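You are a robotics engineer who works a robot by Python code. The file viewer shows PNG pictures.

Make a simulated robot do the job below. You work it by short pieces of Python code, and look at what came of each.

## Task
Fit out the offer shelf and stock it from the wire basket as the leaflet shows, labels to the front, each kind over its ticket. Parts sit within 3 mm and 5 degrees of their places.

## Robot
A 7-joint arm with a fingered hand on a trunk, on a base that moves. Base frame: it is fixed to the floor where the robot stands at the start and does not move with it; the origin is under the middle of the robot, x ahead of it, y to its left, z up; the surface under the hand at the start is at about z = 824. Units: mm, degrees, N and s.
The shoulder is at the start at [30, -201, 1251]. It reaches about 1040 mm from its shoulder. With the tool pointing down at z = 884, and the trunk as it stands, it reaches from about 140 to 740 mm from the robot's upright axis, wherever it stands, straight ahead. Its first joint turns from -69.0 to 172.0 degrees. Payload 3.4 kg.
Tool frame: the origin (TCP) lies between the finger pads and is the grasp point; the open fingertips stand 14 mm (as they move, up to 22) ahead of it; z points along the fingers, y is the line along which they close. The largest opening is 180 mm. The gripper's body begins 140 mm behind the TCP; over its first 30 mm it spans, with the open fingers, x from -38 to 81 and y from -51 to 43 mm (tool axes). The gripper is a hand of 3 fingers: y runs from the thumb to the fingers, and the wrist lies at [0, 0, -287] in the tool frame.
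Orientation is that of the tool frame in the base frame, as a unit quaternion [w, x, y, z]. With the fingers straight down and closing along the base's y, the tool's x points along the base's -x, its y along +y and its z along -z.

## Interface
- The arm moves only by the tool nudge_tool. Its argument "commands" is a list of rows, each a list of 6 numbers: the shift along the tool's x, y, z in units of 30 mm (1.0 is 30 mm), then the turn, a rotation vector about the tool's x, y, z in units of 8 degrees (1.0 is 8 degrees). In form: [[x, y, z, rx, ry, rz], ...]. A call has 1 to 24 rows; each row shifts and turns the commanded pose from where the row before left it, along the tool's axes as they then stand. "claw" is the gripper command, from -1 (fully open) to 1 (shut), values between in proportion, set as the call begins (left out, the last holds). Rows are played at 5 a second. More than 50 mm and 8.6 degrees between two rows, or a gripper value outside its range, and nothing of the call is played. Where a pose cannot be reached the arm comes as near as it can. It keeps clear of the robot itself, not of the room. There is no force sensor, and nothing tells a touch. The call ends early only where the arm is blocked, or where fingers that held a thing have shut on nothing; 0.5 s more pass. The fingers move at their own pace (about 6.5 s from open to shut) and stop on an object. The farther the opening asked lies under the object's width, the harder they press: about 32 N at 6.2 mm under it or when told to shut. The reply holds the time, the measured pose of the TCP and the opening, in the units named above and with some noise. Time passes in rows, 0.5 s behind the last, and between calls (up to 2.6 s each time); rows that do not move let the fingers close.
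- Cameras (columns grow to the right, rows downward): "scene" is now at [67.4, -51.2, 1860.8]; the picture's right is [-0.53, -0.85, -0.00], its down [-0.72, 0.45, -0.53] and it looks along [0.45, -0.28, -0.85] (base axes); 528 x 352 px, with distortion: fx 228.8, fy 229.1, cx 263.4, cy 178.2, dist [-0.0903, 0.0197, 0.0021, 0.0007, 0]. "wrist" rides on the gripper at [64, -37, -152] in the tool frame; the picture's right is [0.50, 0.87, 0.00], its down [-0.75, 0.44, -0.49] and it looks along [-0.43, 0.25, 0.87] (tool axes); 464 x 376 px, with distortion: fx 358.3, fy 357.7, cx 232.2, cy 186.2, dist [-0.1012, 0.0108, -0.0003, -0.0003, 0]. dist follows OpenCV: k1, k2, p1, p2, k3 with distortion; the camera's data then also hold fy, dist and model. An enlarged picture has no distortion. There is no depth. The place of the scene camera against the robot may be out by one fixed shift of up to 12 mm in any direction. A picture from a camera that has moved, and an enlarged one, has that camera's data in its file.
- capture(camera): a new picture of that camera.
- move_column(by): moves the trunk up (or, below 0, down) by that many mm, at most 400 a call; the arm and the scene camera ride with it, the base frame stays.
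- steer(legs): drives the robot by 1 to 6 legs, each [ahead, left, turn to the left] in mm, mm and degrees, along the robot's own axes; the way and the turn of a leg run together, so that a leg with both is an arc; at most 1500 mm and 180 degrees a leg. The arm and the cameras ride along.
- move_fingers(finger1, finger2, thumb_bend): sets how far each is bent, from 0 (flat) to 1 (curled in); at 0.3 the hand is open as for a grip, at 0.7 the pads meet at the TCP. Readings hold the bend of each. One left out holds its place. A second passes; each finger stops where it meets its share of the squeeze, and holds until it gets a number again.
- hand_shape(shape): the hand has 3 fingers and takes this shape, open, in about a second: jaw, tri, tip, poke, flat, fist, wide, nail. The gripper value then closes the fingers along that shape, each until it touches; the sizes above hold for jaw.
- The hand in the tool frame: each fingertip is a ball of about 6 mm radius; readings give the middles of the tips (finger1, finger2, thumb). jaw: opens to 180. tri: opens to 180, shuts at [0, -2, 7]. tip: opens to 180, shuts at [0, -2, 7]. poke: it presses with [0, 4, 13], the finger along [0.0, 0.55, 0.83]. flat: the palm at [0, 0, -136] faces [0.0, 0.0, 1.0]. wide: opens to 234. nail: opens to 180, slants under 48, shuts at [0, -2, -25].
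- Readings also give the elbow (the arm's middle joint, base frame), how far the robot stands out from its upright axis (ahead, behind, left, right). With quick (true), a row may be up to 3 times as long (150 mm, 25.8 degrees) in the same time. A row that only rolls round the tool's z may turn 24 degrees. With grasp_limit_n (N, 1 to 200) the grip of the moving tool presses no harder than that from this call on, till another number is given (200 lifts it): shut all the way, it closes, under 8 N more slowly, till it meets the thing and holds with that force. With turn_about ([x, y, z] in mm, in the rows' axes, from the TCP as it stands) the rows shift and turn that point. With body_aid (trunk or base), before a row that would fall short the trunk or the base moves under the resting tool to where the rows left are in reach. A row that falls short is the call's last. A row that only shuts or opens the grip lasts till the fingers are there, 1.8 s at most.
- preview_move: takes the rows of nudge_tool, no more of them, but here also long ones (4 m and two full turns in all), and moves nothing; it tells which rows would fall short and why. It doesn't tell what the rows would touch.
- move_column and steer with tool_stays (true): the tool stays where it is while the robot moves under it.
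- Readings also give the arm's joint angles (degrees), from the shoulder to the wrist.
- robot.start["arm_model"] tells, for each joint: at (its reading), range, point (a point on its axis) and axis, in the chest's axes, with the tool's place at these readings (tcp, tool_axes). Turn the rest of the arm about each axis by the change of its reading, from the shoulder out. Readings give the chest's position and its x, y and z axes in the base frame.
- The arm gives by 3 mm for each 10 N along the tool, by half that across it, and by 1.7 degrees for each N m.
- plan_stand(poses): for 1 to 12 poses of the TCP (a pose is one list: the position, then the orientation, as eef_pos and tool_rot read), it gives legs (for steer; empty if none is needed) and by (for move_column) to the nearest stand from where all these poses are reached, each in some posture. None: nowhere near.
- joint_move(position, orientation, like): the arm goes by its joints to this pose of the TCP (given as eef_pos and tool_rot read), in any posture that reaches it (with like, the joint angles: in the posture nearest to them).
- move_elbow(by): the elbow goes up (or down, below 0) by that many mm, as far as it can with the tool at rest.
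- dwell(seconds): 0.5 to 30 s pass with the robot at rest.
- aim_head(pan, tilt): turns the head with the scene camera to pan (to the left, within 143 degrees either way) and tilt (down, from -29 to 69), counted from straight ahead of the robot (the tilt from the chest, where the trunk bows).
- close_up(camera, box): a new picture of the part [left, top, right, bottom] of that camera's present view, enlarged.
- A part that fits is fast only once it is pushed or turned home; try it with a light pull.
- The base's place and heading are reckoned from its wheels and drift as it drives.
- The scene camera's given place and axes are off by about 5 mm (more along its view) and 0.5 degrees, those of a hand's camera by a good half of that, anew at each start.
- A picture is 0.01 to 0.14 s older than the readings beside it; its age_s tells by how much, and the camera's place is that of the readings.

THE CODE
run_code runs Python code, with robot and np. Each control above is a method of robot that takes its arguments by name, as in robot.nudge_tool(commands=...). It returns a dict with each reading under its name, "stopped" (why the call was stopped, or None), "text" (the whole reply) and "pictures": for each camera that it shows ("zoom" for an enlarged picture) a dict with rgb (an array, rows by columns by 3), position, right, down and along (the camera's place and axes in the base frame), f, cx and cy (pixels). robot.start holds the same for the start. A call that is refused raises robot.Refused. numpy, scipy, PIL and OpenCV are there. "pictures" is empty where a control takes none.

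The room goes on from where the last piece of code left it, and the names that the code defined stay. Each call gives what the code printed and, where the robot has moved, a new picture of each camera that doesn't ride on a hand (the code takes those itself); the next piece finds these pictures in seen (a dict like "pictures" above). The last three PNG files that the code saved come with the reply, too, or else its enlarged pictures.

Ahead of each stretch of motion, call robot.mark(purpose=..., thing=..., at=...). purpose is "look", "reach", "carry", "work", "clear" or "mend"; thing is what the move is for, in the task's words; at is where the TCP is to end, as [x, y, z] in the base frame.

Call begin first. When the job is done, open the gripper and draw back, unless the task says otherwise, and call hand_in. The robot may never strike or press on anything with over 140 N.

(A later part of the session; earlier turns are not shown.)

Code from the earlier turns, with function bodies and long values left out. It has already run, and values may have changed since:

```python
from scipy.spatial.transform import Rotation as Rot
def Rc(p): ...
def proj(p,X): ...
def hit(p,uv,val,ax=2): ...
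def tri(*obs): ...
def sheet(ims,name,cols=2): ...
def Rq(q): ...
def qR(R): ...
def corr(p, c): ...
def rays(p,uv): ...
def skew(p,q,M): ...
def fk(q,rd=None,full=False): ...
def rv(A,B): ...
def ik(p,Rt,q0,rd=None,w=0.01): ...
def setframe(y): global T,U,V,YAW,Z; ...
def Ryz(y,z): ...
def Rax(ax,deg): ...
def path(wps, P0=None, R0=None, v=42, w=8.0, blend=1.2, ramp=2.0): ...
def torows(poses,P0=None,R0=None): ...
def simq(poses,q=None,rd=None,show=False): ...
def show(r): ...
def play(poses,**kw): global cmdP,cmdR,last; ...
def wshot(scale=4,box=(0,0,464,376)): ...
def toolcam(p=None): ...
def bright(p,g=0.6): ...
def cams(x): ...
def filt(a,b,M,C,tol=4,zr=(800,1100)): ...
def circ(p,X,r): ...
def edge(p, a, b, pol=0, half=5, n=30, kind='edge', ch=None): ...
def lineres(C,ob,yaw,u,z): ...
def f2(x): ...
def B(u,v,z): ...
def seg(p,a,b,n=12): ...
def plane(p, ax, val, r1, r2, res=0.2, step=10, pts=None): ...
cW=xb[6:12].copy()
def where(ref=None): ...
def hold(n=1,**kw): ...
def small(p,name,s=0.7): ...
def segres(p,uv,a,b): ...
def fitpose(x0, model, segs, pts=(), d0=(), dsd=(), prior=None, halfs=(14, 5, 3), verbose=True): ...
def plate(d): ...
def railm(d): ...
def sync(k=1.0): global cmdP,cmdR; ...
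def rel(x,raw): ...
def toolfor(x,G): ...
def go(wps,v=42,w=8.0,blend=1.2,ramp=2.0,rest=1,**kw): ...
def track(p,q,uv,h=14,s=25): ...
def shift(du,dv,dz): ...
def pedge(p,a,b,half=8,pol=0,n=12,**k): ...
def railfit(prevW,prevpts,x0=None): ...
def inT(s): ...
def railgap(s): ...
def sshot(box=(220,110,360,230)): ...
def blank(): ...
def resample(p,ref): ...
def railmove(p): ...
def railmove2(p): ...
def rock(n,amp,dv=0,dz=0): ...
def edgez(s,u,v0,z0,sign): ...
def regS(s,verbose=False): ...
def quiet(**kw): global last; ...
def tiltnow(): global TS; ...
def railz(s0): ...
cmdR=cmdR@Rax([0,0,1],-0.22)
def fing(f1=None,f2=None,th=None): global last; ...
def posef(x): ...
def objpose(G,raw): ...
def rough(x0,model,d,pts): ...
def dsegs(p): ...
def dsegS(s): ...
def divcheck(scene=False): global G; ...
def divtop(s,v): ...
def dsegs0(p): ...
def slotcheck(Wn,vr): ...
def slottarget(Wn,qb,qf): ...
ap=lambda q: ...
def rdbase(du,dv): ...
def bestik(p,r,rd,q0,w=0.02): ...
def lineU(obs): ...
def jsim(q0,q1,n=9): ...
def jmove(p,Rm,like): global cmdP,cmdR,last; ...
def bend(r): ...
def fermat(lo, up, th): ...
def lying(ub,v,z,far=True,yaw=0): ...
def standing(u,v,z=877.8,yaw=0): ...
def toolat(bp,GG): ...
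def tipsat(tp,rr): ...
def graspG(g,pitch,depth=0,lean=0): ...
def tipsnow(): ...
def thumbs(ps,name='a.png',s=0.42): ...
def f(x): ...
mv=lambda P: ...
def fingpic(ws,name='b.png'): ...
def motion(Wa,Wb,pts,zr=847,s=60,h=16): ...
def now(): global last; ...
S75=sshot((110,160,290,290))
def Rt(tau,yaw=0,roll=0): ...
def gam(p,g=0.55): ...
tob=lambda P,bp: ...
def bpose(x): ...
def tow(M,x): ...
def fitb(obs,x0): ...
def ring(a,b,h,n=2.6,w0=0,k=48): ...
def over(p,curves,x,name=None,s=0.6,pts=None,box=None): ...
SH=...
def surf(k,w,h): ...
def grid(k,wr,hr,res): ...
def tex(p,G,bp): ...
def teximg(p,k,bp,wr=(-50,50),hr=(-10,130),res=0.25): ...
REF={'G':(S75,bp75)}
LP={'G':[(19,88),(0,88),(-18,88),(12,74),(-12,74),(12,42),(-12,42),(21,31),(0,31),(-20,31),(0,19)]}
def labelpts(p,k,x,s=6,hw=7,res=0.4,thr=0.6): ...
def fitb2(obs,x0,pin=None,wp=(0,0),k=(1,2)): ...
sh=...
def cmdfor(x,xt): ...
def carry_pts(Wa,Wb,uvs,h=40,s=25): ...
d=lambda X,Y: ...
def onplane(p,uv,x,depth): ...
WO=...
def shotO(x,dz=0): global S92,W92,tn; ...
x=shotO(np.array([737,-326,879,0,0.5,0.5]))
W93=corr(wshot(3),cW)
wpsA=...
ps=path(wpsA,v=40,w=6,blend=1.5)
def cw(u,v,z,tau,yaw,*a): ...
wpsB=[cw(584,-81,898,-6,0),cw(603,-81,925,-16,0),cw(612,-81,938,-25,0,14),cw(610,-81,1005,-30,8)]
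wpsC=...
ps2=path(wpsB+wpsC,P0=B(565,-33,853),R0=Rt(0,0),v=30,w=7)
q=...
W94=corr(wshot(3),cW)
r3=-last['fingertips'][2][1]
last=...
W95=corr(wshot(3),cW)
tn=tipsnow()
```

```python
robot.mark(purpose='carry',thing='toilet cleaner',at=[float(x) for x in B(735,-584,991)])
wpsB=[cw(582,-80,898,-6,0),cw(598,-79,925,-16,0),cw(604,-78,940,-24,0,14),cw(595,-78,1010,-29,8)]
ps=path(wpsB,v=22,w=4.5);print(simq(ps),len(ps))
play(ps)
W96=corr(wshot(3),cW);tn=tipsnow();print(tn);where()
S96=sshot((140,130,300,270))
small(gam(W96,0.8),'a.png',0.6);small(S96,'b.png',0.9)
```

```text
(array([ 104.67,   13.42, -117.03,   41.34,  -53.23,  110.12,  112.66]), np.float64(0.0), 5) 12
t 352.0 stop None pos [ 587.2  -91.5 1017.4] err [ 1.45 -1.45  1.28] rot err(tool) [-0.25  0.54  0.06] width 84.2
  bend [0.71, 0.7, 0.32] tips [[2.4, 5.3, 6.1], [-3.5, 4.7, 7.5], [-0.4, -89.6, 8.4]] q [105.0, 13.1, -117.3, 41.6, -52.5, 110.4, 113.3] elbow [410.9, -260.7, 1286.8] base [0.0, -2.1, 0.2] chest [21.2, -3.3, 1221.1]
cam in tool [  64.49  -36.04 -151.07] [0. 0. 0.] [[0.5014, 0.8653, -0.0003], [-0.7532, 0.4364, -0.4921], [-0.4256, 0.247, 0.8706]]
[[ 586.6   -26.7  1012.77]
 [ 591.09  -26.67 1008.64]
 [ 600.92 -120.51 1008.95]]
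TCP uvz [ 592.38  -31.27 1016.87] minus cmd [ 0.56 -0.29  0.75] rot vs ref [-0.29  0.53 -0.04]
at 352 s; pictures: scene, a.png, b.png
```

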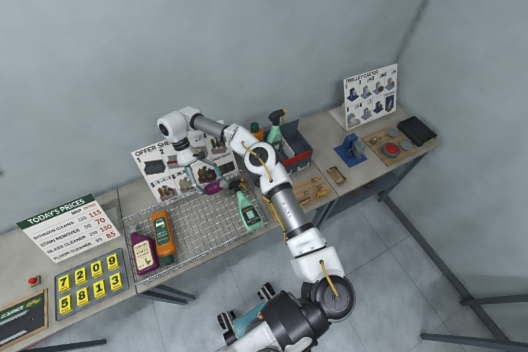

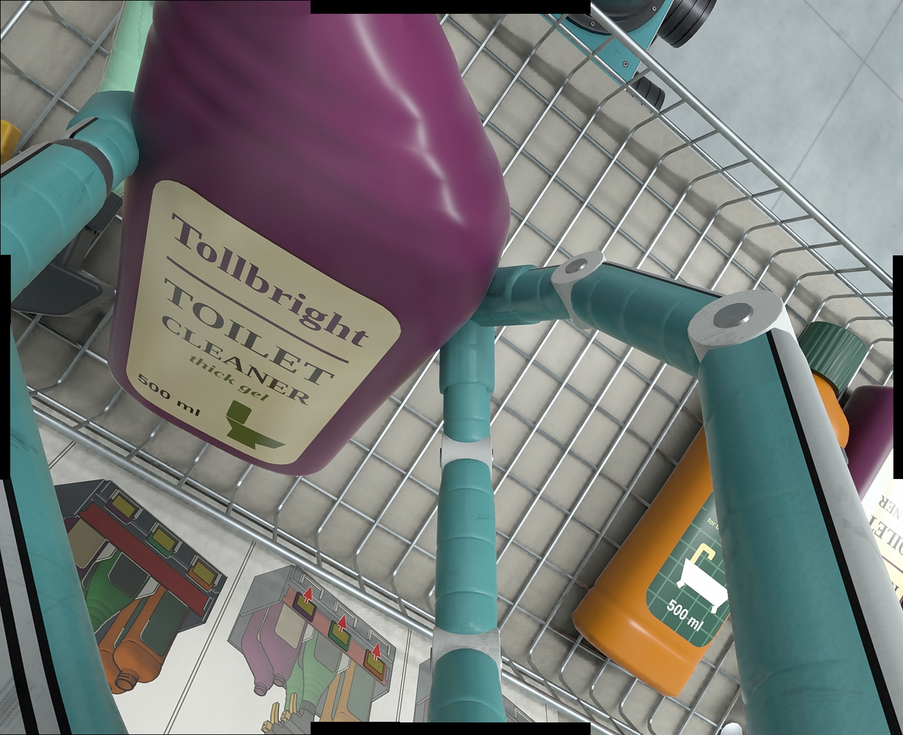

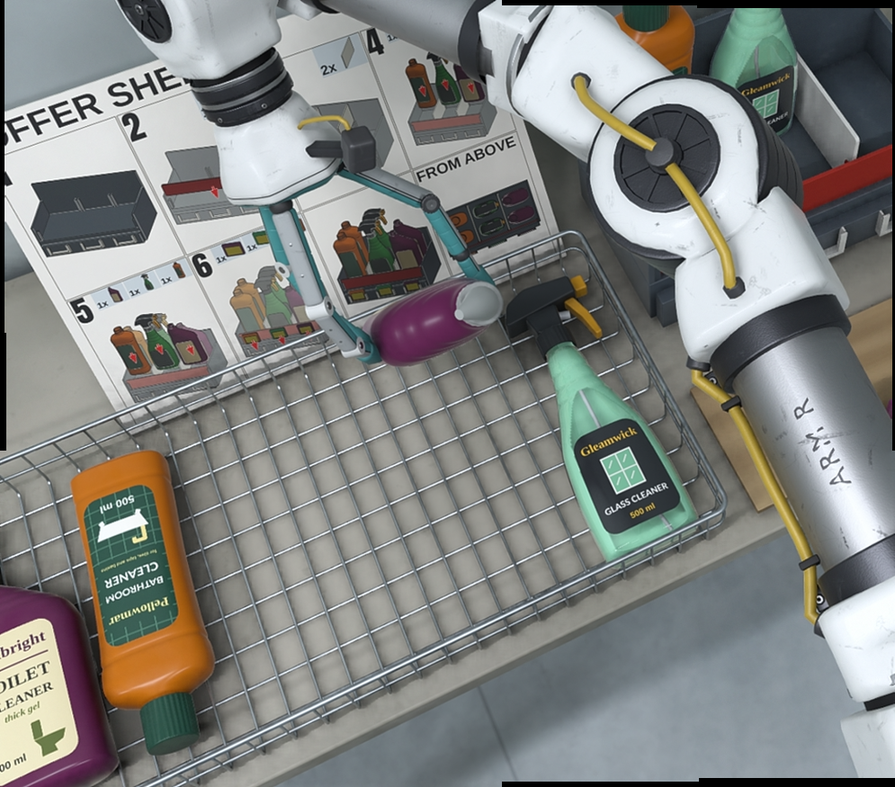

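```python
SH['P']=dict(h=[0,190],a=[46,46],b=[25,25],n=2.8)
bpP=lying(673,-84,847,False,0);REF['P']=(W94,bpP)
LP['P']=[(20,110),(0,110),(-19,110),(19,83),(0,83),(-19,83),(19,67),(-19,67),(0,56),(15,22),(-6,36),(-14,25)]
S94=teximg(W94,'P',bpP,hr=(-10,150),res=0.33);S95=teximg(W95,'P',lying(673,-81.5,847,False,-0.7),hr=(-10,150),res=0.33)
# rough start from four label points
def wpt(u,v): return tob(hit(W94,proj(W94,B(u,v,847))[0],870),bpP)
M4=np.array([wpt(587.5,-114.5),wpt(587.5,-57),wpt(669,-116),wpt(659,-56.5)]);print(M4)
d=lambda X,Y:(X/0.6,Y/0.6)
x=fitb2([((W96,M4,[d(168,260),d(348,363),d(138,378),d(284,447)]),1)],[650,-75,915,0,30,188])
for it in range(2): x=fitb2([(labelpts(W96,'P',x,s=4),1)],x)
print(tob(tn@T.T,bpose(x)))
sheet([S94,S95,teximg(W96,'P',bpose(x),hr=(-10,150),res=0.33),teximg(S75,'P',bpP,hr=(-10,150),res=0.33)],'a.png',4)
WP=[ring(44,23,0,2.8),ring(46,25,8,2.8),ring(46,25,70,2.8),ring(46,25,120,2.8),ring(15,15,192,2,21.5),ring(15,15,208,2,21.5)]
over(S96,WP,x,'b.png',1.5,box=(300,200,700,500))
```

```text
[[-23.    25.54  94.67]
 [-23.   -25.63  94.67]
 [-23.    26.88  22.13]
 [-23.   -26.08  31.03]]
pose [654.4 -68.4 916.3  -1.8  33.5 183.2] res [ 0.7 -1.2 -1.3  1.5 -0.9  1.5  1.9 -1.7]
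pose [653.2 -68.6 917.7  -2.   33.2 183.2] res [ 0.6 -0.3 -0.9  0.4  0.1 -0.2 -0.  -0.2 -0.3  0.5  0.4 -0.2  0.1 -0.   0.4 -0.2 -0.1  0.4 -0.1 -0.2  0.2  0.7 -0.3 -0.6]
pose [653.2 -68.5 917.7  -2.1  33.2 183.2] res [ 0.3 -0.5 -0.5  0.9  0.1 -0.3  0.1 -0.2 -0.3  0.5  0.2 -0.3  0.1 -0.   0.3 -0.2 -0.2  0.4  0.1 -0.  -0.2  0.2  0.  -0.2]
[[  2.56 -48.9  113.31]
 [  1.06 -48.54 107.41]
 [ -4.75  45.64 108.01]]
at 352 s; pictures: a.png, b.png
```

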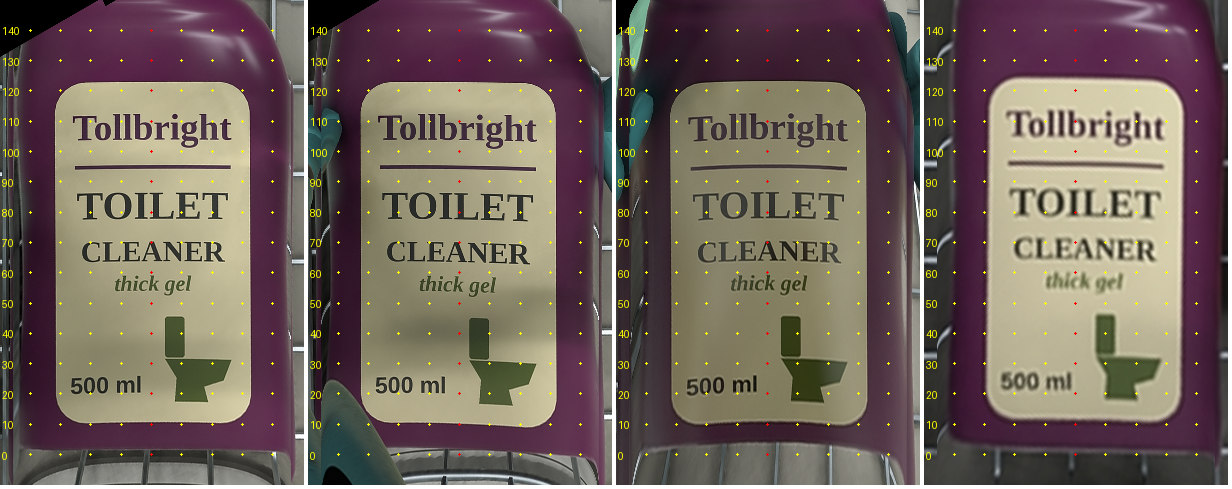

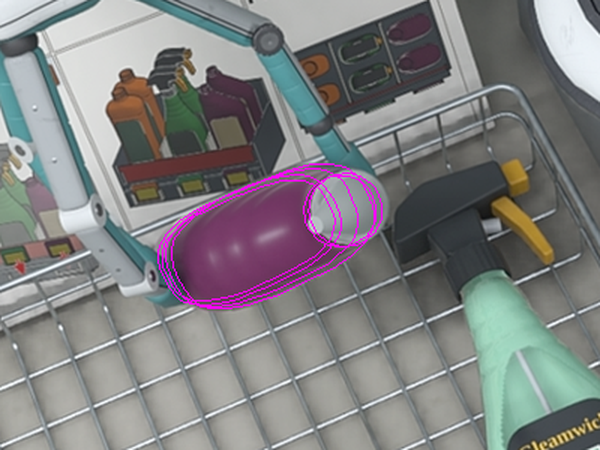

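```python
wpsC=[cw(560,-130,1045,-31,50),cw(540,-250,1070,-36,105),cw(555,-420,1078,-50,160),cw(605,-530,1078,-58,184),cw(665,-537,1075,-58,184)]
ps=path(wpsC,v=30,w=7,blend=1.5);print(simq(ps),len(ps))
t=robot.preview_move(commands=torows(ps[1::2]))['text'];print(t)
if t.startswith('every'):
    play(ps+[ps[-1]])
    W97=corr(wshot(3),cW);tn=tipsnow();print(tn);where()
    S97=sshot((220,90,360,210))
    def carried(x,Wa,Wb):
        R_,t_=bpose(x);D=Rc(Wb).T@Rc(Wa);R2=T.T@D@R_;t2=(Wb['position']+D@(t_-Wa['position']))@T
        e=Rot.from_matrix(R2).as_euler('ZXY',degrees=True);return np.r_[t2,e[1],e[2],e[0]]
    x96=x.copy();x=carried(x96,W96,W97);print(x)
    small(gam(W97,0.8),'a.png',0.6);over(S97,WP,x,'b.png',1.0)
```

```text
(array([ 152.71,  105.41, -134.37,   84.94,  -87.73,   46.87, -109.62]), np.float64(0.0), 4) 31
every row is in reach
fingertips at the last pose, as now bent (base frame): [[599.0, -652.0, 1081.0], [597.0, -652.0, 1075.0], [603.0, -557.0, 1077.0]]
t 360.6 stop None pos [ 601.4 -646.6 1082.9] err [0.83 1.04 4.19] rot err(tool) [-0.15 -0.2  -0.12] width 84.4
  bend [0.71, 0.7, 0.32] tips [[2.4, 5.3, 6.1], [-3.5, 4.7, 7.5], [-0.4, -89.6, 8.4]] q [139.6, 102.4, -124.9, 87.3, -86.2, 43.9, -106.4] elbow [8.1, -582.2, 1169.1] base [0.0, -2.1, 0.2] chest [17.2, -9.1, 1220.5]
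cam in tool [  62.07  -36.97 -152.56] [0. 0. 0.] [[0.5001, 0.8659, 0.0018], [-0.7535, 0.4362, -0.4917], [-0.4266, 0.2446, 0.8707]]
[[ 668.27 -587.94 1080.23]
 [ 666.27 -587.5  1074.49]
 [ 662.07 -493.26 1076.4 ]]
TCP uvz [ 661.47 -583.11 1081.44] minus cmd [-0.88  1.19  2.73] rot vs ref [-0.06 -0.26 -0.13]
[ 656.51 -537.89  968.01    0.48    5.08   -0.94]
at 361 s; pictures: scene, a.png, b.png
```

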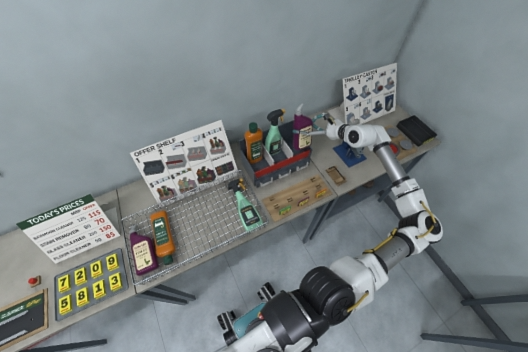

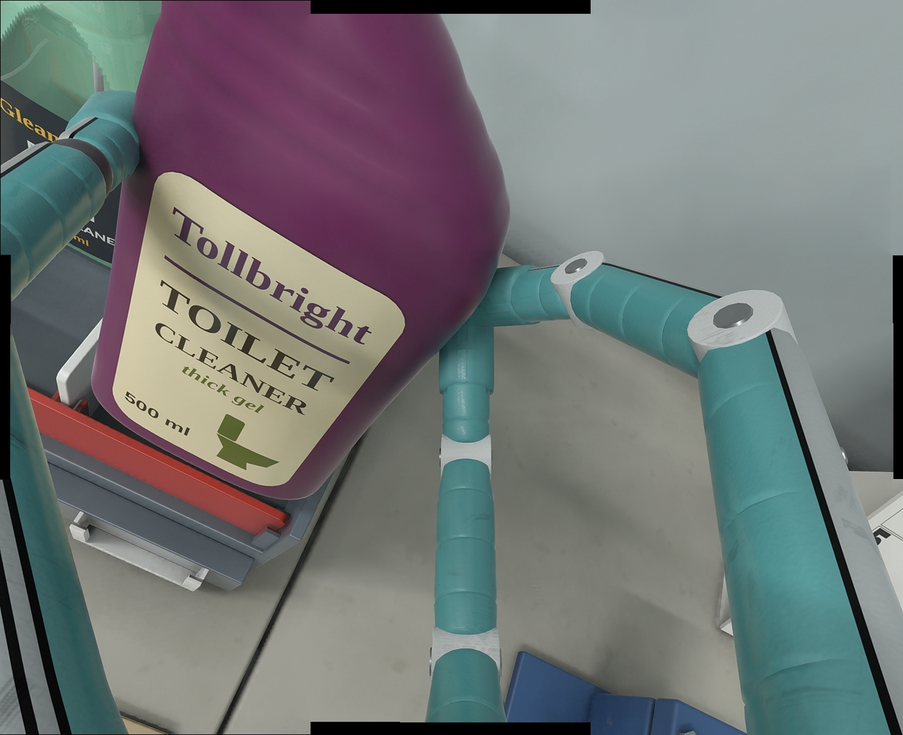

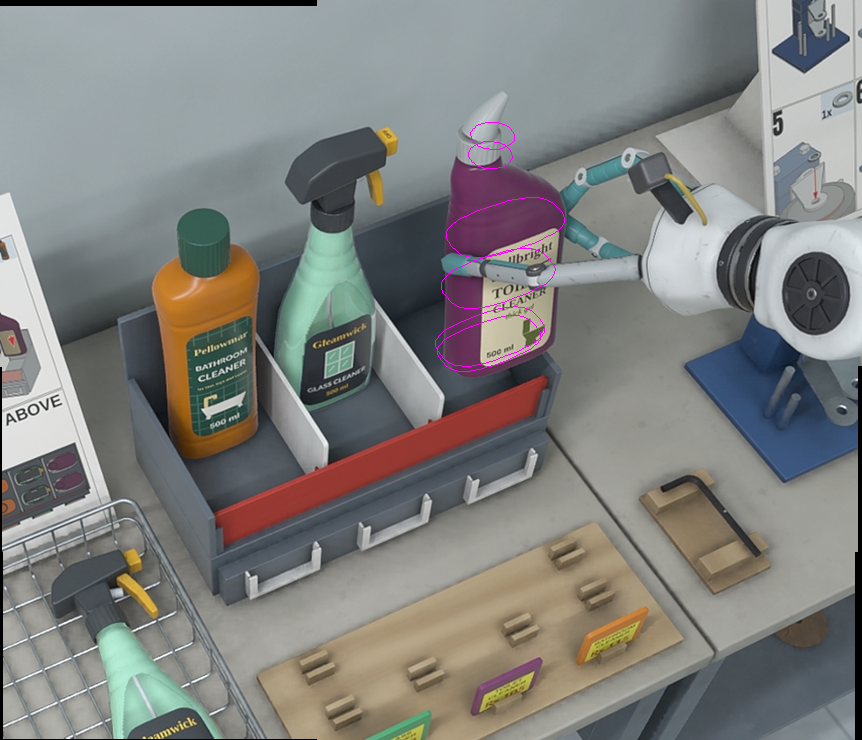

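```python
x=fitb2([((W97,M4,[d(166,257),d(349,361),d(126,397),d(279,461)]),1)],x)
for it in range(2): x=fitb2([(labelpts(W97,'P',x,s=4),1)],x)
print(tob(tn@T.T,bpose(x)))
over(S97,WP,x,'b.png',2.0,box=(300,50,750,480),pts=sh);over(W97,WP,x,'a.png',0.6,pts=sh)
```

```text
pose [ 645.8 -538.8  967.5   -0.1   11.2   -0.4] res [ 0.4  0.3 -0.6 -0.2 -0.8 -0.5  1.3  0.5]
pose [ 645.6 -538.7  969.1   -0.1   10.8   -0.9] res [ 0.2 -0.5 -0.5  0.5  0.1 -0.2  0.1 -0.2  0.2  0.8 -0.  -0.2  0.1 -0.1  0.1 -0.2 -0.   0.3 -0.   0.   0.   0.4 -0.2 -0.5]
pose [ 645.6 -538.8  969.2   -0.1   10.7   -1. ] res [ 0.2 -0.4 -0.4  0.7  0.1 -0.3  0.1 -0.1 -0.2  0.4  0.2 -0.2  0.1 -0.   0.3 -0.2 -0.1  0.3  0.1 -0.  -0.2  0.2 -0.1 -0.2]
[[  2.4  -48.95 113.42]
 [  1.49 -48.53 107.41]
 [ -4.59  45.62 108.36]]
at 361 s; pictures: b.png, a.png
```

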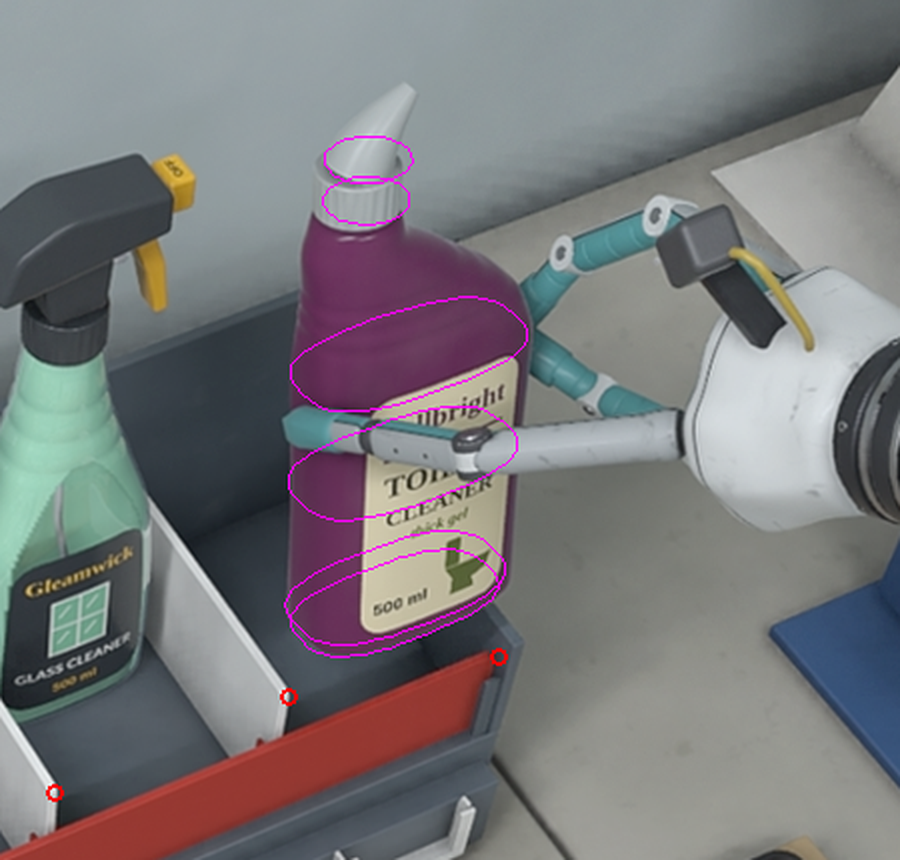

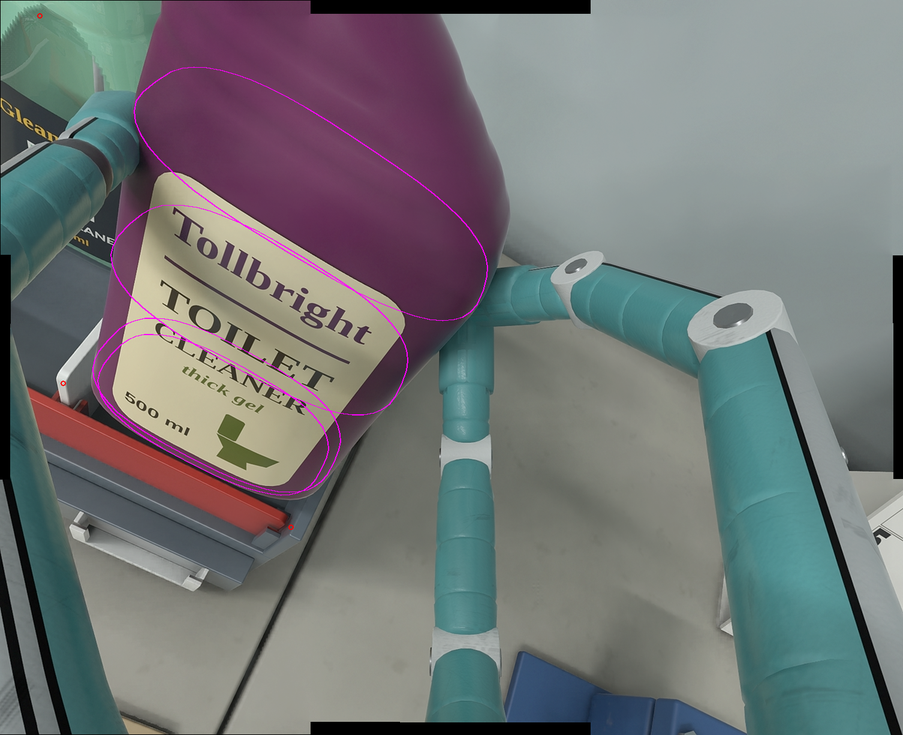

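```python
pa,Ra=cmdfor(x,[722,-537,958,0,-1.5,0]);print(pa@T)
wps=[(pa,Ra)];print(simq(path(wps,v=18,w=3)))
go(wps,v=18,w=3,rest=1)
def shotP(x,Wprev):
    global tn,Sn
    Wn=corr(wshot(3),cW);tn=tipsnow();where();Sn=sshot((220,90,360,210))
    x=carried(x,Wprev,Wn)
    for s in (8,4,3): x=fitb2([(labelpts(Wn,'P',x,s=s,thr=0.7),1)],x)
    print(tob(tn@T.T,bpose(x)))
    sheet([over(Wn,WP[:4],x,None,0.5,pts=sh),over(Sn,WP[:4],x,None,1.5,box=(230,70,660,500),pts=sh)],'a.png');return x,Wn
x,W98=shotP(x,W97)
```

```text
[ 714.45 -581.23 1071.18]
(array([ 145.77,   99.12, -147.  ,   82.16,  -60.4 ,   18.41, -130.07]), np.float64(0.0), 0)
t 362.5 stop None pos [ 653.5 -653.2 1073.4] err [ 0.79 -3.4   2.22] rot err(tool) [-0.15 -0.14 -0.34] width 84.4
  bend [0.71, 0.7, 0.32] tips [[2.4, 5.3, 6.1], [-3.5, 4.7, 7.5], [-0.4, -89.6, 8.4]] q [131.4, 97.6, -134.6, 83.6, -58.1, 16.5, -130.3] elbow [26.9, -583.3, 1188.9] base [0.0, -2.1, 0.2] chest [18.3, -9.4, 1220.6]
cam in tool [  63.43  -37.13 -153.14] [0. 0. 0.] [[0.4989, 0.8666, -0.0013], [-0.7551, 0.4339, -0.4915], [-0.4254, 0.2462, 0.8708]]
TCP uvz [ 714.35 -584.58 1073.32] minus cmd [-0.1  -3.35  2.14] rot vs ref [-0.2  -0.09 -0.27]
pose [ 717.1 -541.4  959.9   -0.5    0.9   -0.1] res [ 0.1 -0.3 -0.2  0.4  0.4 -0.3  0.3  0.3 -0.1  0.5 -0.3 -0.1 -0.2 -0.1  0.  -0.4 -0.3  0.3  0.1 -0.3  0.3 -1.2 -0.   1.2]
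pose [ 717.  -541.4  959.9   -0.5    1.    -0.1] res [ 0.2 -0.5 -0.5  0.9  0.1 -0.4  0.1 -0.1 -0.2  0.3  0.2 -0.2  0.1 -0.   0.3 -0.1 -0.1  0.3  0.1 -0.1 -0.1  0.2 -0.2 -0.3]
pose [ 716.9 -541.4  960.4   -0.5    0.9   -0.1] res [ 0.2 -0.7 -0.8  0.5  0.2 -0.3  0.3 -0.1  0.3  1.   0.  -0.3  0.   0.   0.2 -0.3 -0.5  0.5 -0.1 -0.3  0.3  0.7 -0.3 -0.6]
[[  2.84 -48.9  112.84]
 [  2.18 -48.46 106.8 ]
 [ -3.96  45.69 107.82]]
at 363 s; pictures: scene, a.png
```

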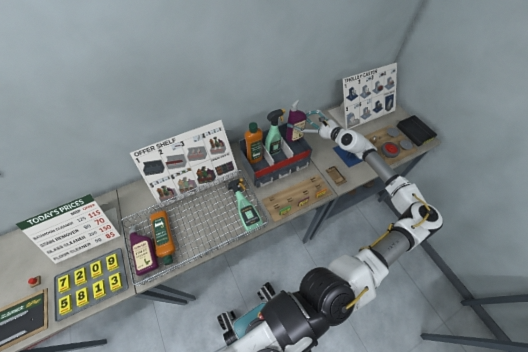

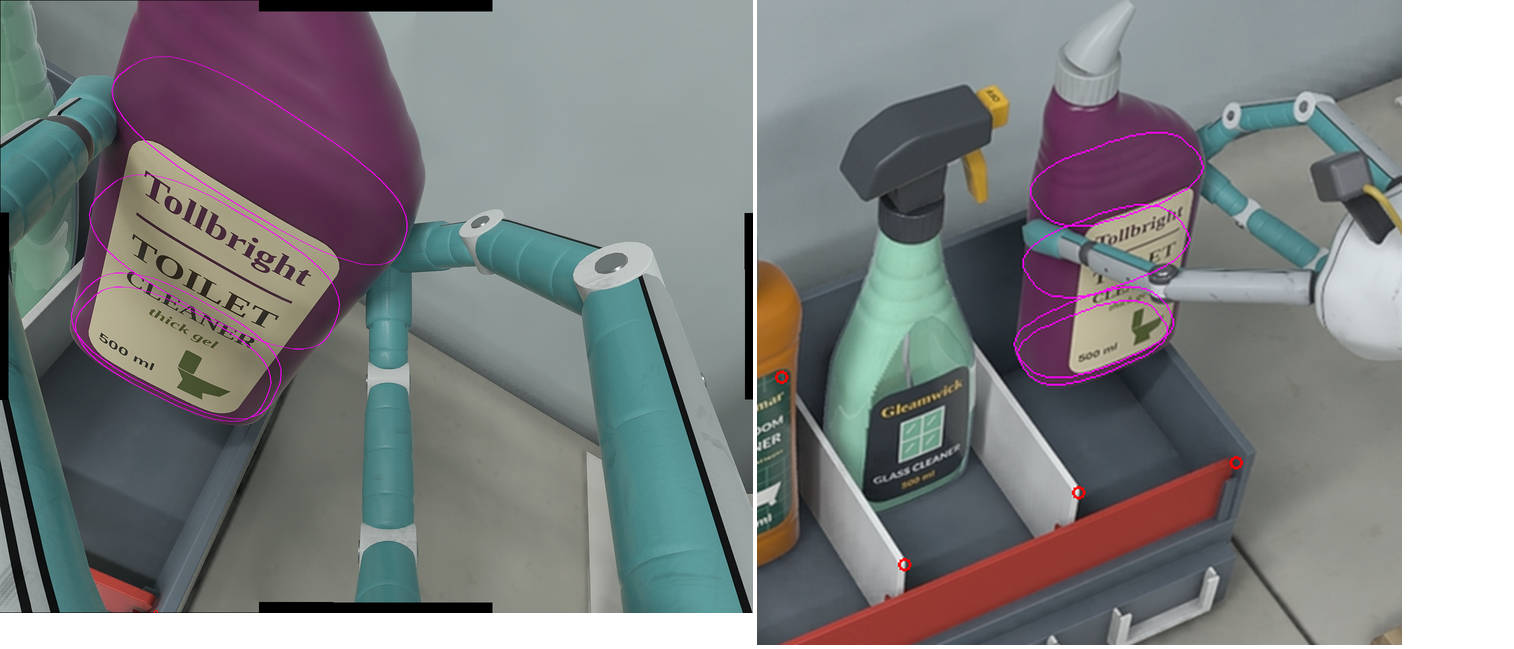

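```python
Rn=Rax(U,0.4)@Rax(V,-0.8)@cmdR
wps=[(shift(9,3.2,-10),Rn),(shift(21,3.2,-45),Rn),(shift(21.5,3.2,-70),Rn,10)]
ps=path(wps,v=14,w=2);print(simq(ps));t=robot.preview_move(commands=torows(ps))['text'];print(t)
if t.startswith('every'):
    play(ps+[ps[-1]])
    x,W99=shotP(x,W98)
```

```text
(array([ 127.76,   92.67, -147.  ,   87.31,  -10.61,    2.23, -172.  ]), np.float64(22.0), 0)
would fall short: row 5, 6, 8 (row 5: joint 3, 7 at its end (1 is at the shoulder); short by 9.0 mm and 0.0 degrees; another posture of the arm reaches the last pose; with body_aid the robot looks for a place from which the rows are in reach)
fingertips at the last pose, as now bent (base frame): [[680.0, -655.0, 1004.0], [679.0, -655.0, 998.0], [683.0, -560.0, 999.0]]
at 363 s; pictures: scene
```

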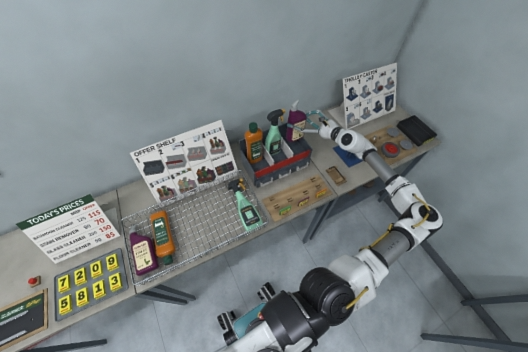

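```python
last=robot.move_elbow(by=-130);show(last);p,r=where()
x,W99=shotP(x,W98)
ps=path(wps[:2]+[(shift(21.5,3.2,-84),Rn,10)],v=14,w=2);print(simq(ps));t=robot.preview_move(commands=torows(ps))['text'];print(t)
```

```text
t 363.6 stop None pos [ 653.6 -652.7 1073.7] err [ 0.89 -2.9   2.52] rot err(tool) [-0.15 -0.14 -0.34] width 84.4
  bend [0.71, 0.7, 0.32] tips [[2.4, 5.3, 6.1], [-3.5, 4.7, 7.5], [-0.4, -89.6, 8.4]] q [143.1, 99.2, -142.4, 83.1, -65.0, 19.6, -126.0] elbow [28.4, -582.2, 1167.9] base [0.0, -2.1, 0.2] chest [18.9, -9.8, 1219.4]
TCP uvz [ 714.75 -582.98 1071.59] minus cmd [ 0.31 -1.75  0.4 ] rot vs ref [-0.12 -0.18 -0.24]
cam in tool [  61.96  -37.99 -151.98] [0. 0. 0.] [[0.4984, 0.8669, 0.0008], [-0.7545, 0.4344, -0.492], [-0.427, 0.2447, 0.8705]]
TCP uvz [ 714.75 -582.98 1071.59] minus cmd [ 0.31 -1.75  0.4 ] rot vs ref [-0.12 -0.18 -0.24]
pose [ 717.4 -539.7  958.5   -0.5    0.9   -0.1] res [ 0.2 -0.4 -0.3  0.5  0.1 -0.1  0.1 -0.1 -0.2  0.4  0.1 -0.3  0.1 -0.   0.2 -0.3 -0.2  0.4  0.1 -0.1 -0.2  0.3 -0.  -0.3]
pose [ 717.5 -539.7  958.3   -0.5    0.9   -0.1] res [ 0.2 -0.4 -0.3  0.6  0.1 -0.2  0.  -0.1 -0.2  0.3  0.1 -0.2  0.1 -0.   0.2 -0.1 -0.1  0.3  0.1 -0.  -0.2  0.2 -0.  -0.2]
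pose [ 717.4 -539.7  958.6   -0.4    0.8   -0. ] res [ 0.2 -0.7 -0.9  0.5  0.2 -0.3  0.4 -0.   0.3  1.   0.  -0.3  0.   0.   0.2 -0.3 -0.5  0.5 -0.1 -0.3  0.3  0.6 -0.3 -0.6]
[[  2.8  -48.89 112.9 ]
 [  2.12 -48.45 106.86]
 [ -4.02  45.7  107.85]]
(array([ 126.79,   92.5 , -147.  ,   87.55,  -10.42,    1.71, -172.  ]), np.float64(27.8), 0)
would fall short: row 5, 6, 7, 8, 10 (row 5: joint 3, 7 at its end (1 is at the shoulder); short by 12.0 mm and 0.0 degrees; another posture of the arm reaches the last pose; with body_aid the robot looks for a place from which the rows are in reach)
fingertips at the last pose, as now bent (base frame): [[680.0, -655.0, 990.0], [679.0, -656.0, 984.0], [683.0, -561.0, 985.0]]
at 364 s; pictures: scene, a.png
```

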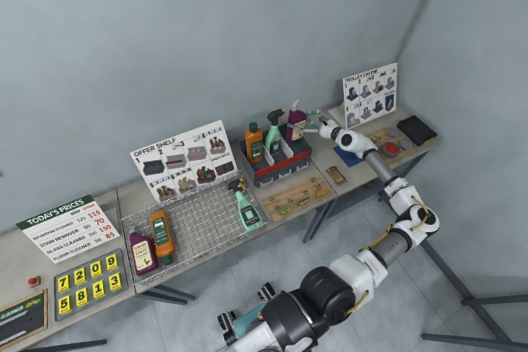

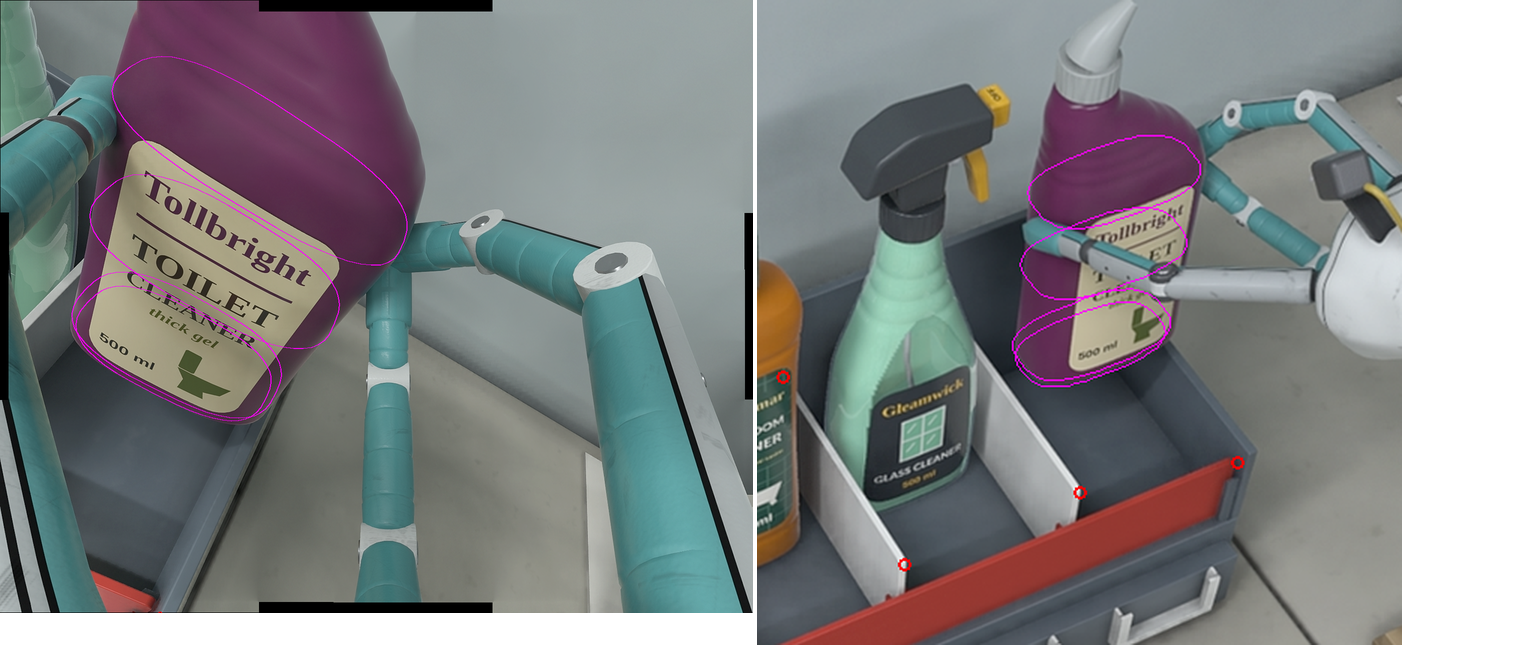

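```python
rd=dict(last);rd['chest position']=np.array(last['chest position'])+[25,0,-90];print(simq(ps,None,rd))
if simq(ps,None,rd)[1]<1:
    last=robot.move_column(by=-100,tool_stays=True);show(last);print(last['text'])
    x,W100=shotP(x,W99)
```

```text
(array([ 146.38,  100.74, -145.19,   83.09,  -63.4 ,   19.65, -128.17]), np.float64(0.0), 2)
t 365.8 stop None pos [ 653.  -651.5 1075.7] err [ 0.29 -1.7   4.52] rot err(tool) [-0.15 -0.14 -0.34] width 84.4
  bend [0.71, 0.7, 0.32] tips [[2.4, 5.3, 6.1], [-3.5, 4.7, 7.5], [-0.4, -89.6, 8.4]] q [147.7, 101.6, -122.1, 86.2, -80.8, 37.5, -111.9] elbow [45.7, -584.3, 1069.1] base [0.0, -2.1, 0.2] chest [48.2, -9.0, 1123.1]
time_s: 365.8
eef_pos: [653.0, -651.5, 1075.7]
tool_rot: [0.015, 0.82, 0.001, 0.572]
width: 84.4
shape: jaw
bend: [0.71, 0.7, 0.32]
fingertips: [[2.4, 5.3, 6.1], [-3.5, 4.7, 7.5], [-0.4, -89.6, 8.4]]
joint angles: [147.7, 101.6, -122.1, 86.2, -80.8, 37.5, -111.9]
elbow: [45.7, -584.3, 1069.1]
trunk travel left (down, up): [-227.0, 315.0]
robot x, y, heading: [0.0, -2.1, 0.2]
stands out: [670.0, 257.0, 239.0, 760.0]
chest position: [48.2, -9.0, 1123.1]
chest axes: [[0.9882, 0.0012, -0.1531], [0.0, 1.0, 0.0079], [0.1531, -0.0079, 0.9882]]
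head pan, tilt: [-32.1, 57.8]
cam in tool [  61.93  -36.48 -152.26] [0. 0. 0.] [[0.4985, 0.8669, -0.0022], [-0.7554, 0.433, -0.4918], [-0.4254, 0.2469, 0.8707]]
TCP uvz [ 714.04 -583.73 1073.95] minus cmd [-0.41 -2.5   2.76] rot vs ref [-0.26 -0.08 -0.24]
pose [ 715.9 -540.7  960.6   -0.6    1.4   -0.2] res [ 0.4 -0.4 -0.4  0.6 -0.  -0.3  0.  -0.1 -0.3  0.4  0.1 -0.2 -0.1  0.   0.3 -0.1 -0.2  0.4 -0.  -0.1  0.1 -0.1 -0.  -0. ]
pose [ 715.9 -540.7  960.5   -0.6    1.5   -0.2] res [ 0.2 -0.4 -0.4  0.7  0.1 -0.3  0.1 -0.1 -0.2  0.3  0.1 -0.2  0.1 -0.   0.2 -0.1 -0.1  0.2 -0.2  0.2 -0.  -0.2]
pose [ 715.7 -540.7  961.    -0.6    1.3   -0.2] res [ 0.3 -0.6 -0.9  0.5  0.2 -0.3  0.3 -0.1  0.3  1.  -0.  -0.3  0.   0.   0.2 -0.3 -0.5  0.5 -0.1 -0.3  0.3  0.7 -0.2 -0.6]
[[  2.82 -48.89 112.82]
 [  2.21 -48.44 106.78]
 [ -3.96  45.7  107.83]]
at 366 s; pictures: scene, a.png
```

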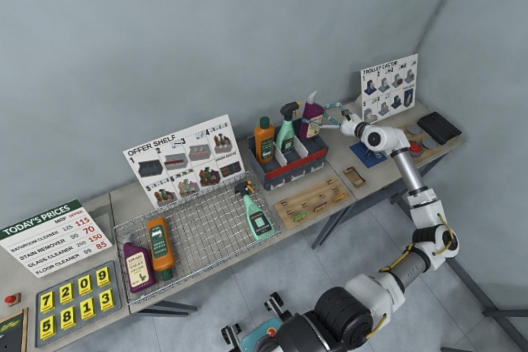

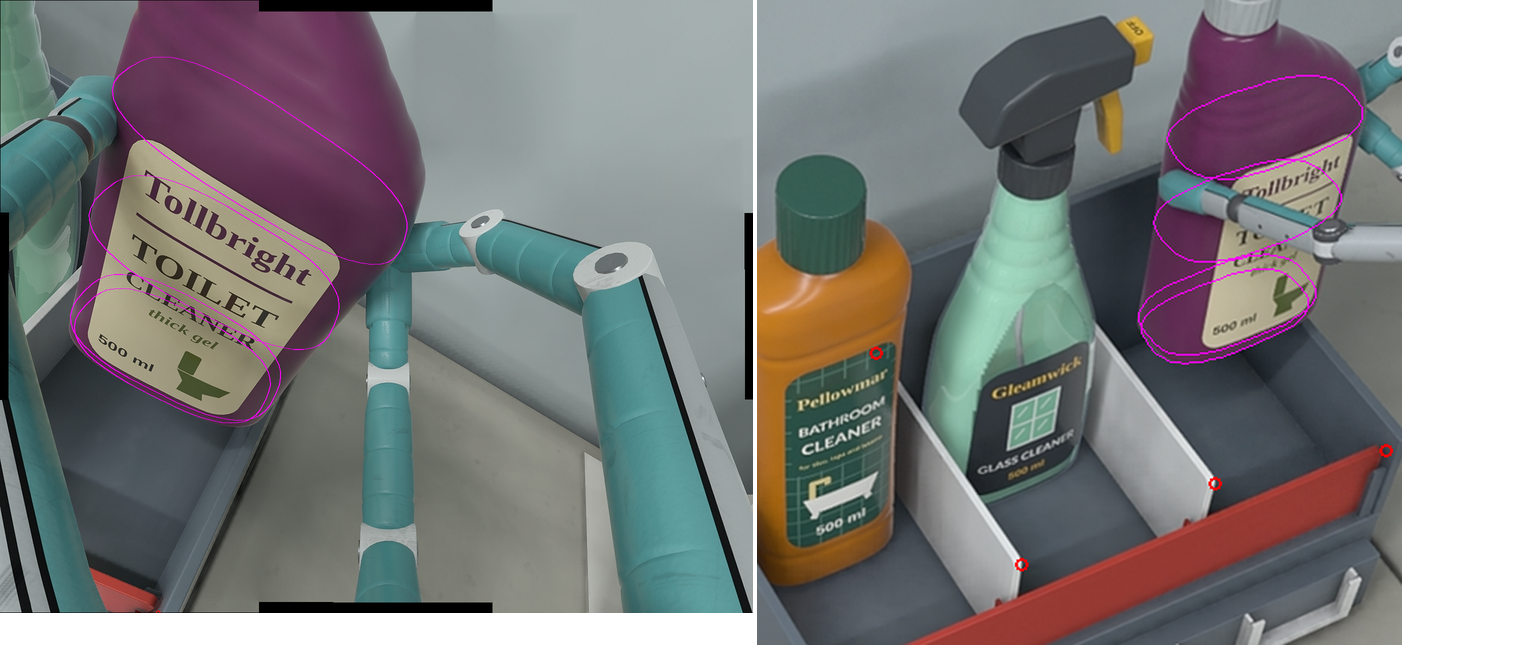

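```python
Rn=Rax(U,0.5)@Rax(V,-1.2)@cmdR
wps=[(shift(9,3.2,-10),Rn),(shift(21,3.2,-45),Rn),(shift(21.5,3.2,-72),Rn,10)]
ps=path(wps,v=14,w=2);t=robot.preview_move(commands=torows(ps+[(shift(21.5,3.2,-86),Rn)]))['text'];print(t)
if t.startswith('every'):
    play(ps+[ps[-1]])
    x,W101=shotP(x,W100)
    sheet([over(W101,WP[:4],x,None,0.5,pts=sh),over(Sn,WP[:4],x,None,1.5,box=(330,70,760,500),pts=sh)],'a.png')
```

```text
every row is in reach
fingertips at the last pose, as now bent (base frame): [[680.0, -656.0, 989.0], [679.0, -656.0, 983.0], [683.0, -561.0, 985.0]]
t 368.6 stop None pos [ 673.5 -652.8 1006. ] err [-0.92 -4.03  6.82] rot err(tool) [-0.02 -0.14 -0.26] width 84.4
  bend [0.71, 0.7, 0.32] tips [[2.4, 5.3, 6.1], [-3.5, 4.7, 7.5], [-0.4, -89.6, 8.4]] q [133.4, 99.3, -125.3, 85.1, -64.1, 20.5, -124.6] elbow [46.5, -583.5, 1081.9] base [0.0, -2.1, 0.2] chest [47.7, -8.6, 1119.7]
cam in tool [  61.95  -38.72 -152.28] [0. 0. 0.] [[0.4995, 0.8663, -0.0007], [-0.7535, 0.434, -0.4939], [-0.4276, 0.2472, 0.8695]]
TCP uvz [ 734.11 -580.82 1003.9 ] minus cmd [-1.84 -2.79  4.72] rot vs ref [-0.12 -0.24 -0.23]
pose [ 737.8 -536.7  891.2   -0.1    0.3   -0.1] res [ 0.1 -0.3 -0.4  0.6  0.1 -0.2  0.1 -0.1  0.1 -0.1  0.1 -0.   0.2 -0.1 -0.   0.3 -0.1  0.2 -0.1 -0.3]
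pose [ 737.9 -536.8  891.1   -0.1    0.4   -0.1] res [ 0.1 -0.3 -0.4  0.6  0.1 -0.2  0.1 -0.1  0.1 -0.1  0.1 -0.   0.2 -0.1 -0.1  0.3 -0.1  0.2 -0.1 -0.3]
pose [ 737.8 -536.7  891.4   -0.     0.3   -0. ] res [ 0.2 -0.6 -0.9  0.4  0.2 -0.4  0.4  0.   0.4  1.   0.1 -0.3  0.   0.1 -0.3  0.3 -0.1 -0.2  0.3  0.6 -0.4 -0.7]
[[  2.75 -48.91 112.87]
 [  2.14 -48.46 106.82]
 [ -3.97  45.69 107.87]]
at 369 s; pictures: scene, a.png
```

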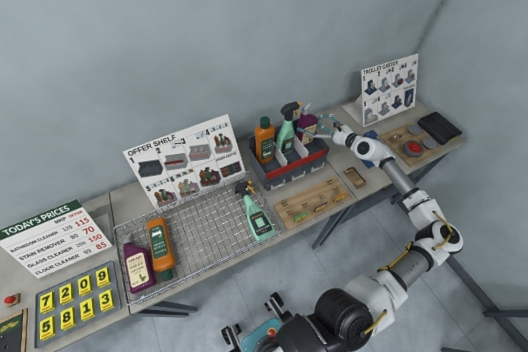

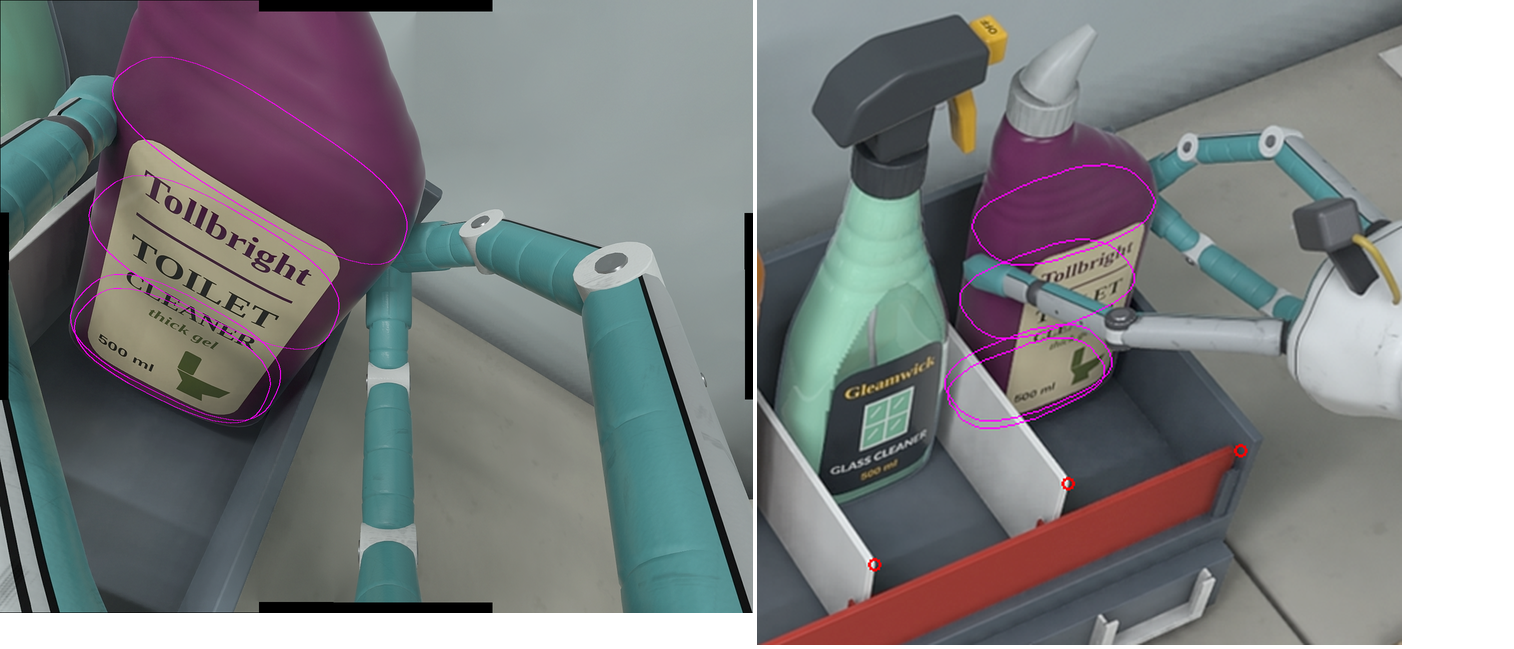

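```python
go([(shift(2,0.3,-14),None)],v=4,rest=1)
x,W102=shotP(x,W101)
sheet([over(W102,WP[:4],x,None,0.5,pts=sh),over(Sn,WP[:4],x,None,1.5,box=(330,70,760,500),pts=sh)],'a.png')
```

```text
t 370.0 stop None pos [ 675.  -650.4  993.7] err [-1.44 -1.73  8.52] rot err(tool) [-0.1   0.18  0.25] width 84.3
  bend [0.71, 0.7, 0.32] tips [[1.3, 5.4, 6.8], [-3.5, 4.7, 7.5], [-0.4, -89.6, 8.4]] q [130.1, 98.7, -125.7, 85.2, -57.9, 17.1, -129.4] elbow [47.5, -585.4, 1087.7] base [0.1, -2.1, 0.2] chest [47.3, -8.8, 1121.8]
cam in tool [  63.51  -34.95 -151.85] [0. 0. 0.] [[0.5013, 0.8653, 0.0017], [-0.7519, 0.4366, -0.494], [-0.4281, 0.2462, 0.8695]]
TCP uvz [ 736.52 -581.74  992.86] minus cmd [-1.43 -4.01  7.68] rot vs ref [-0.08 -0.    0.17]
pose [ 740.5 -537.4  881.     0.2    0.3   -0.1] res [ 0.2 -0.6 -0.6  0.4  0.2  0.   0.2 -0.1  0.   0.8 -0.1 -0.4  0.1 -0.   0.2 -0.4 -0.1  0.4  0.1  0.1 -0.   0.2 -0.2 -0.4]
pose [ 740.5 -537.4  880.9    0.2    0.4   -0.1] res [ 0.2 -0.4 -0.5  0.5  0.1 -0.2  0.1 -0.1 -0.1  0.3  0.1 -0.2  0.1 -0.   0.3 -0.1 -0.1  0.3 -0.2  0.2 -0.1 -0.3]
pose [ 740.4 -537.4  881.3    0.2    0.3   -0.1] res [ 0.2 -0.6 -0.7  0.5  0.2 -0.4  0.3 -0.   0.3  0.9  0.2 -0.3  0.1  0.1 -0.3  0.2  0.  -0.2  0.3  0.6 -0.5 -0.7]
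[[  3.04 -48.83 110.83]
 [  2.12 -48.27 106.05]
 [ -3.96  45.88 107.42]]
at 370 s; pictures: scene, a.png
```

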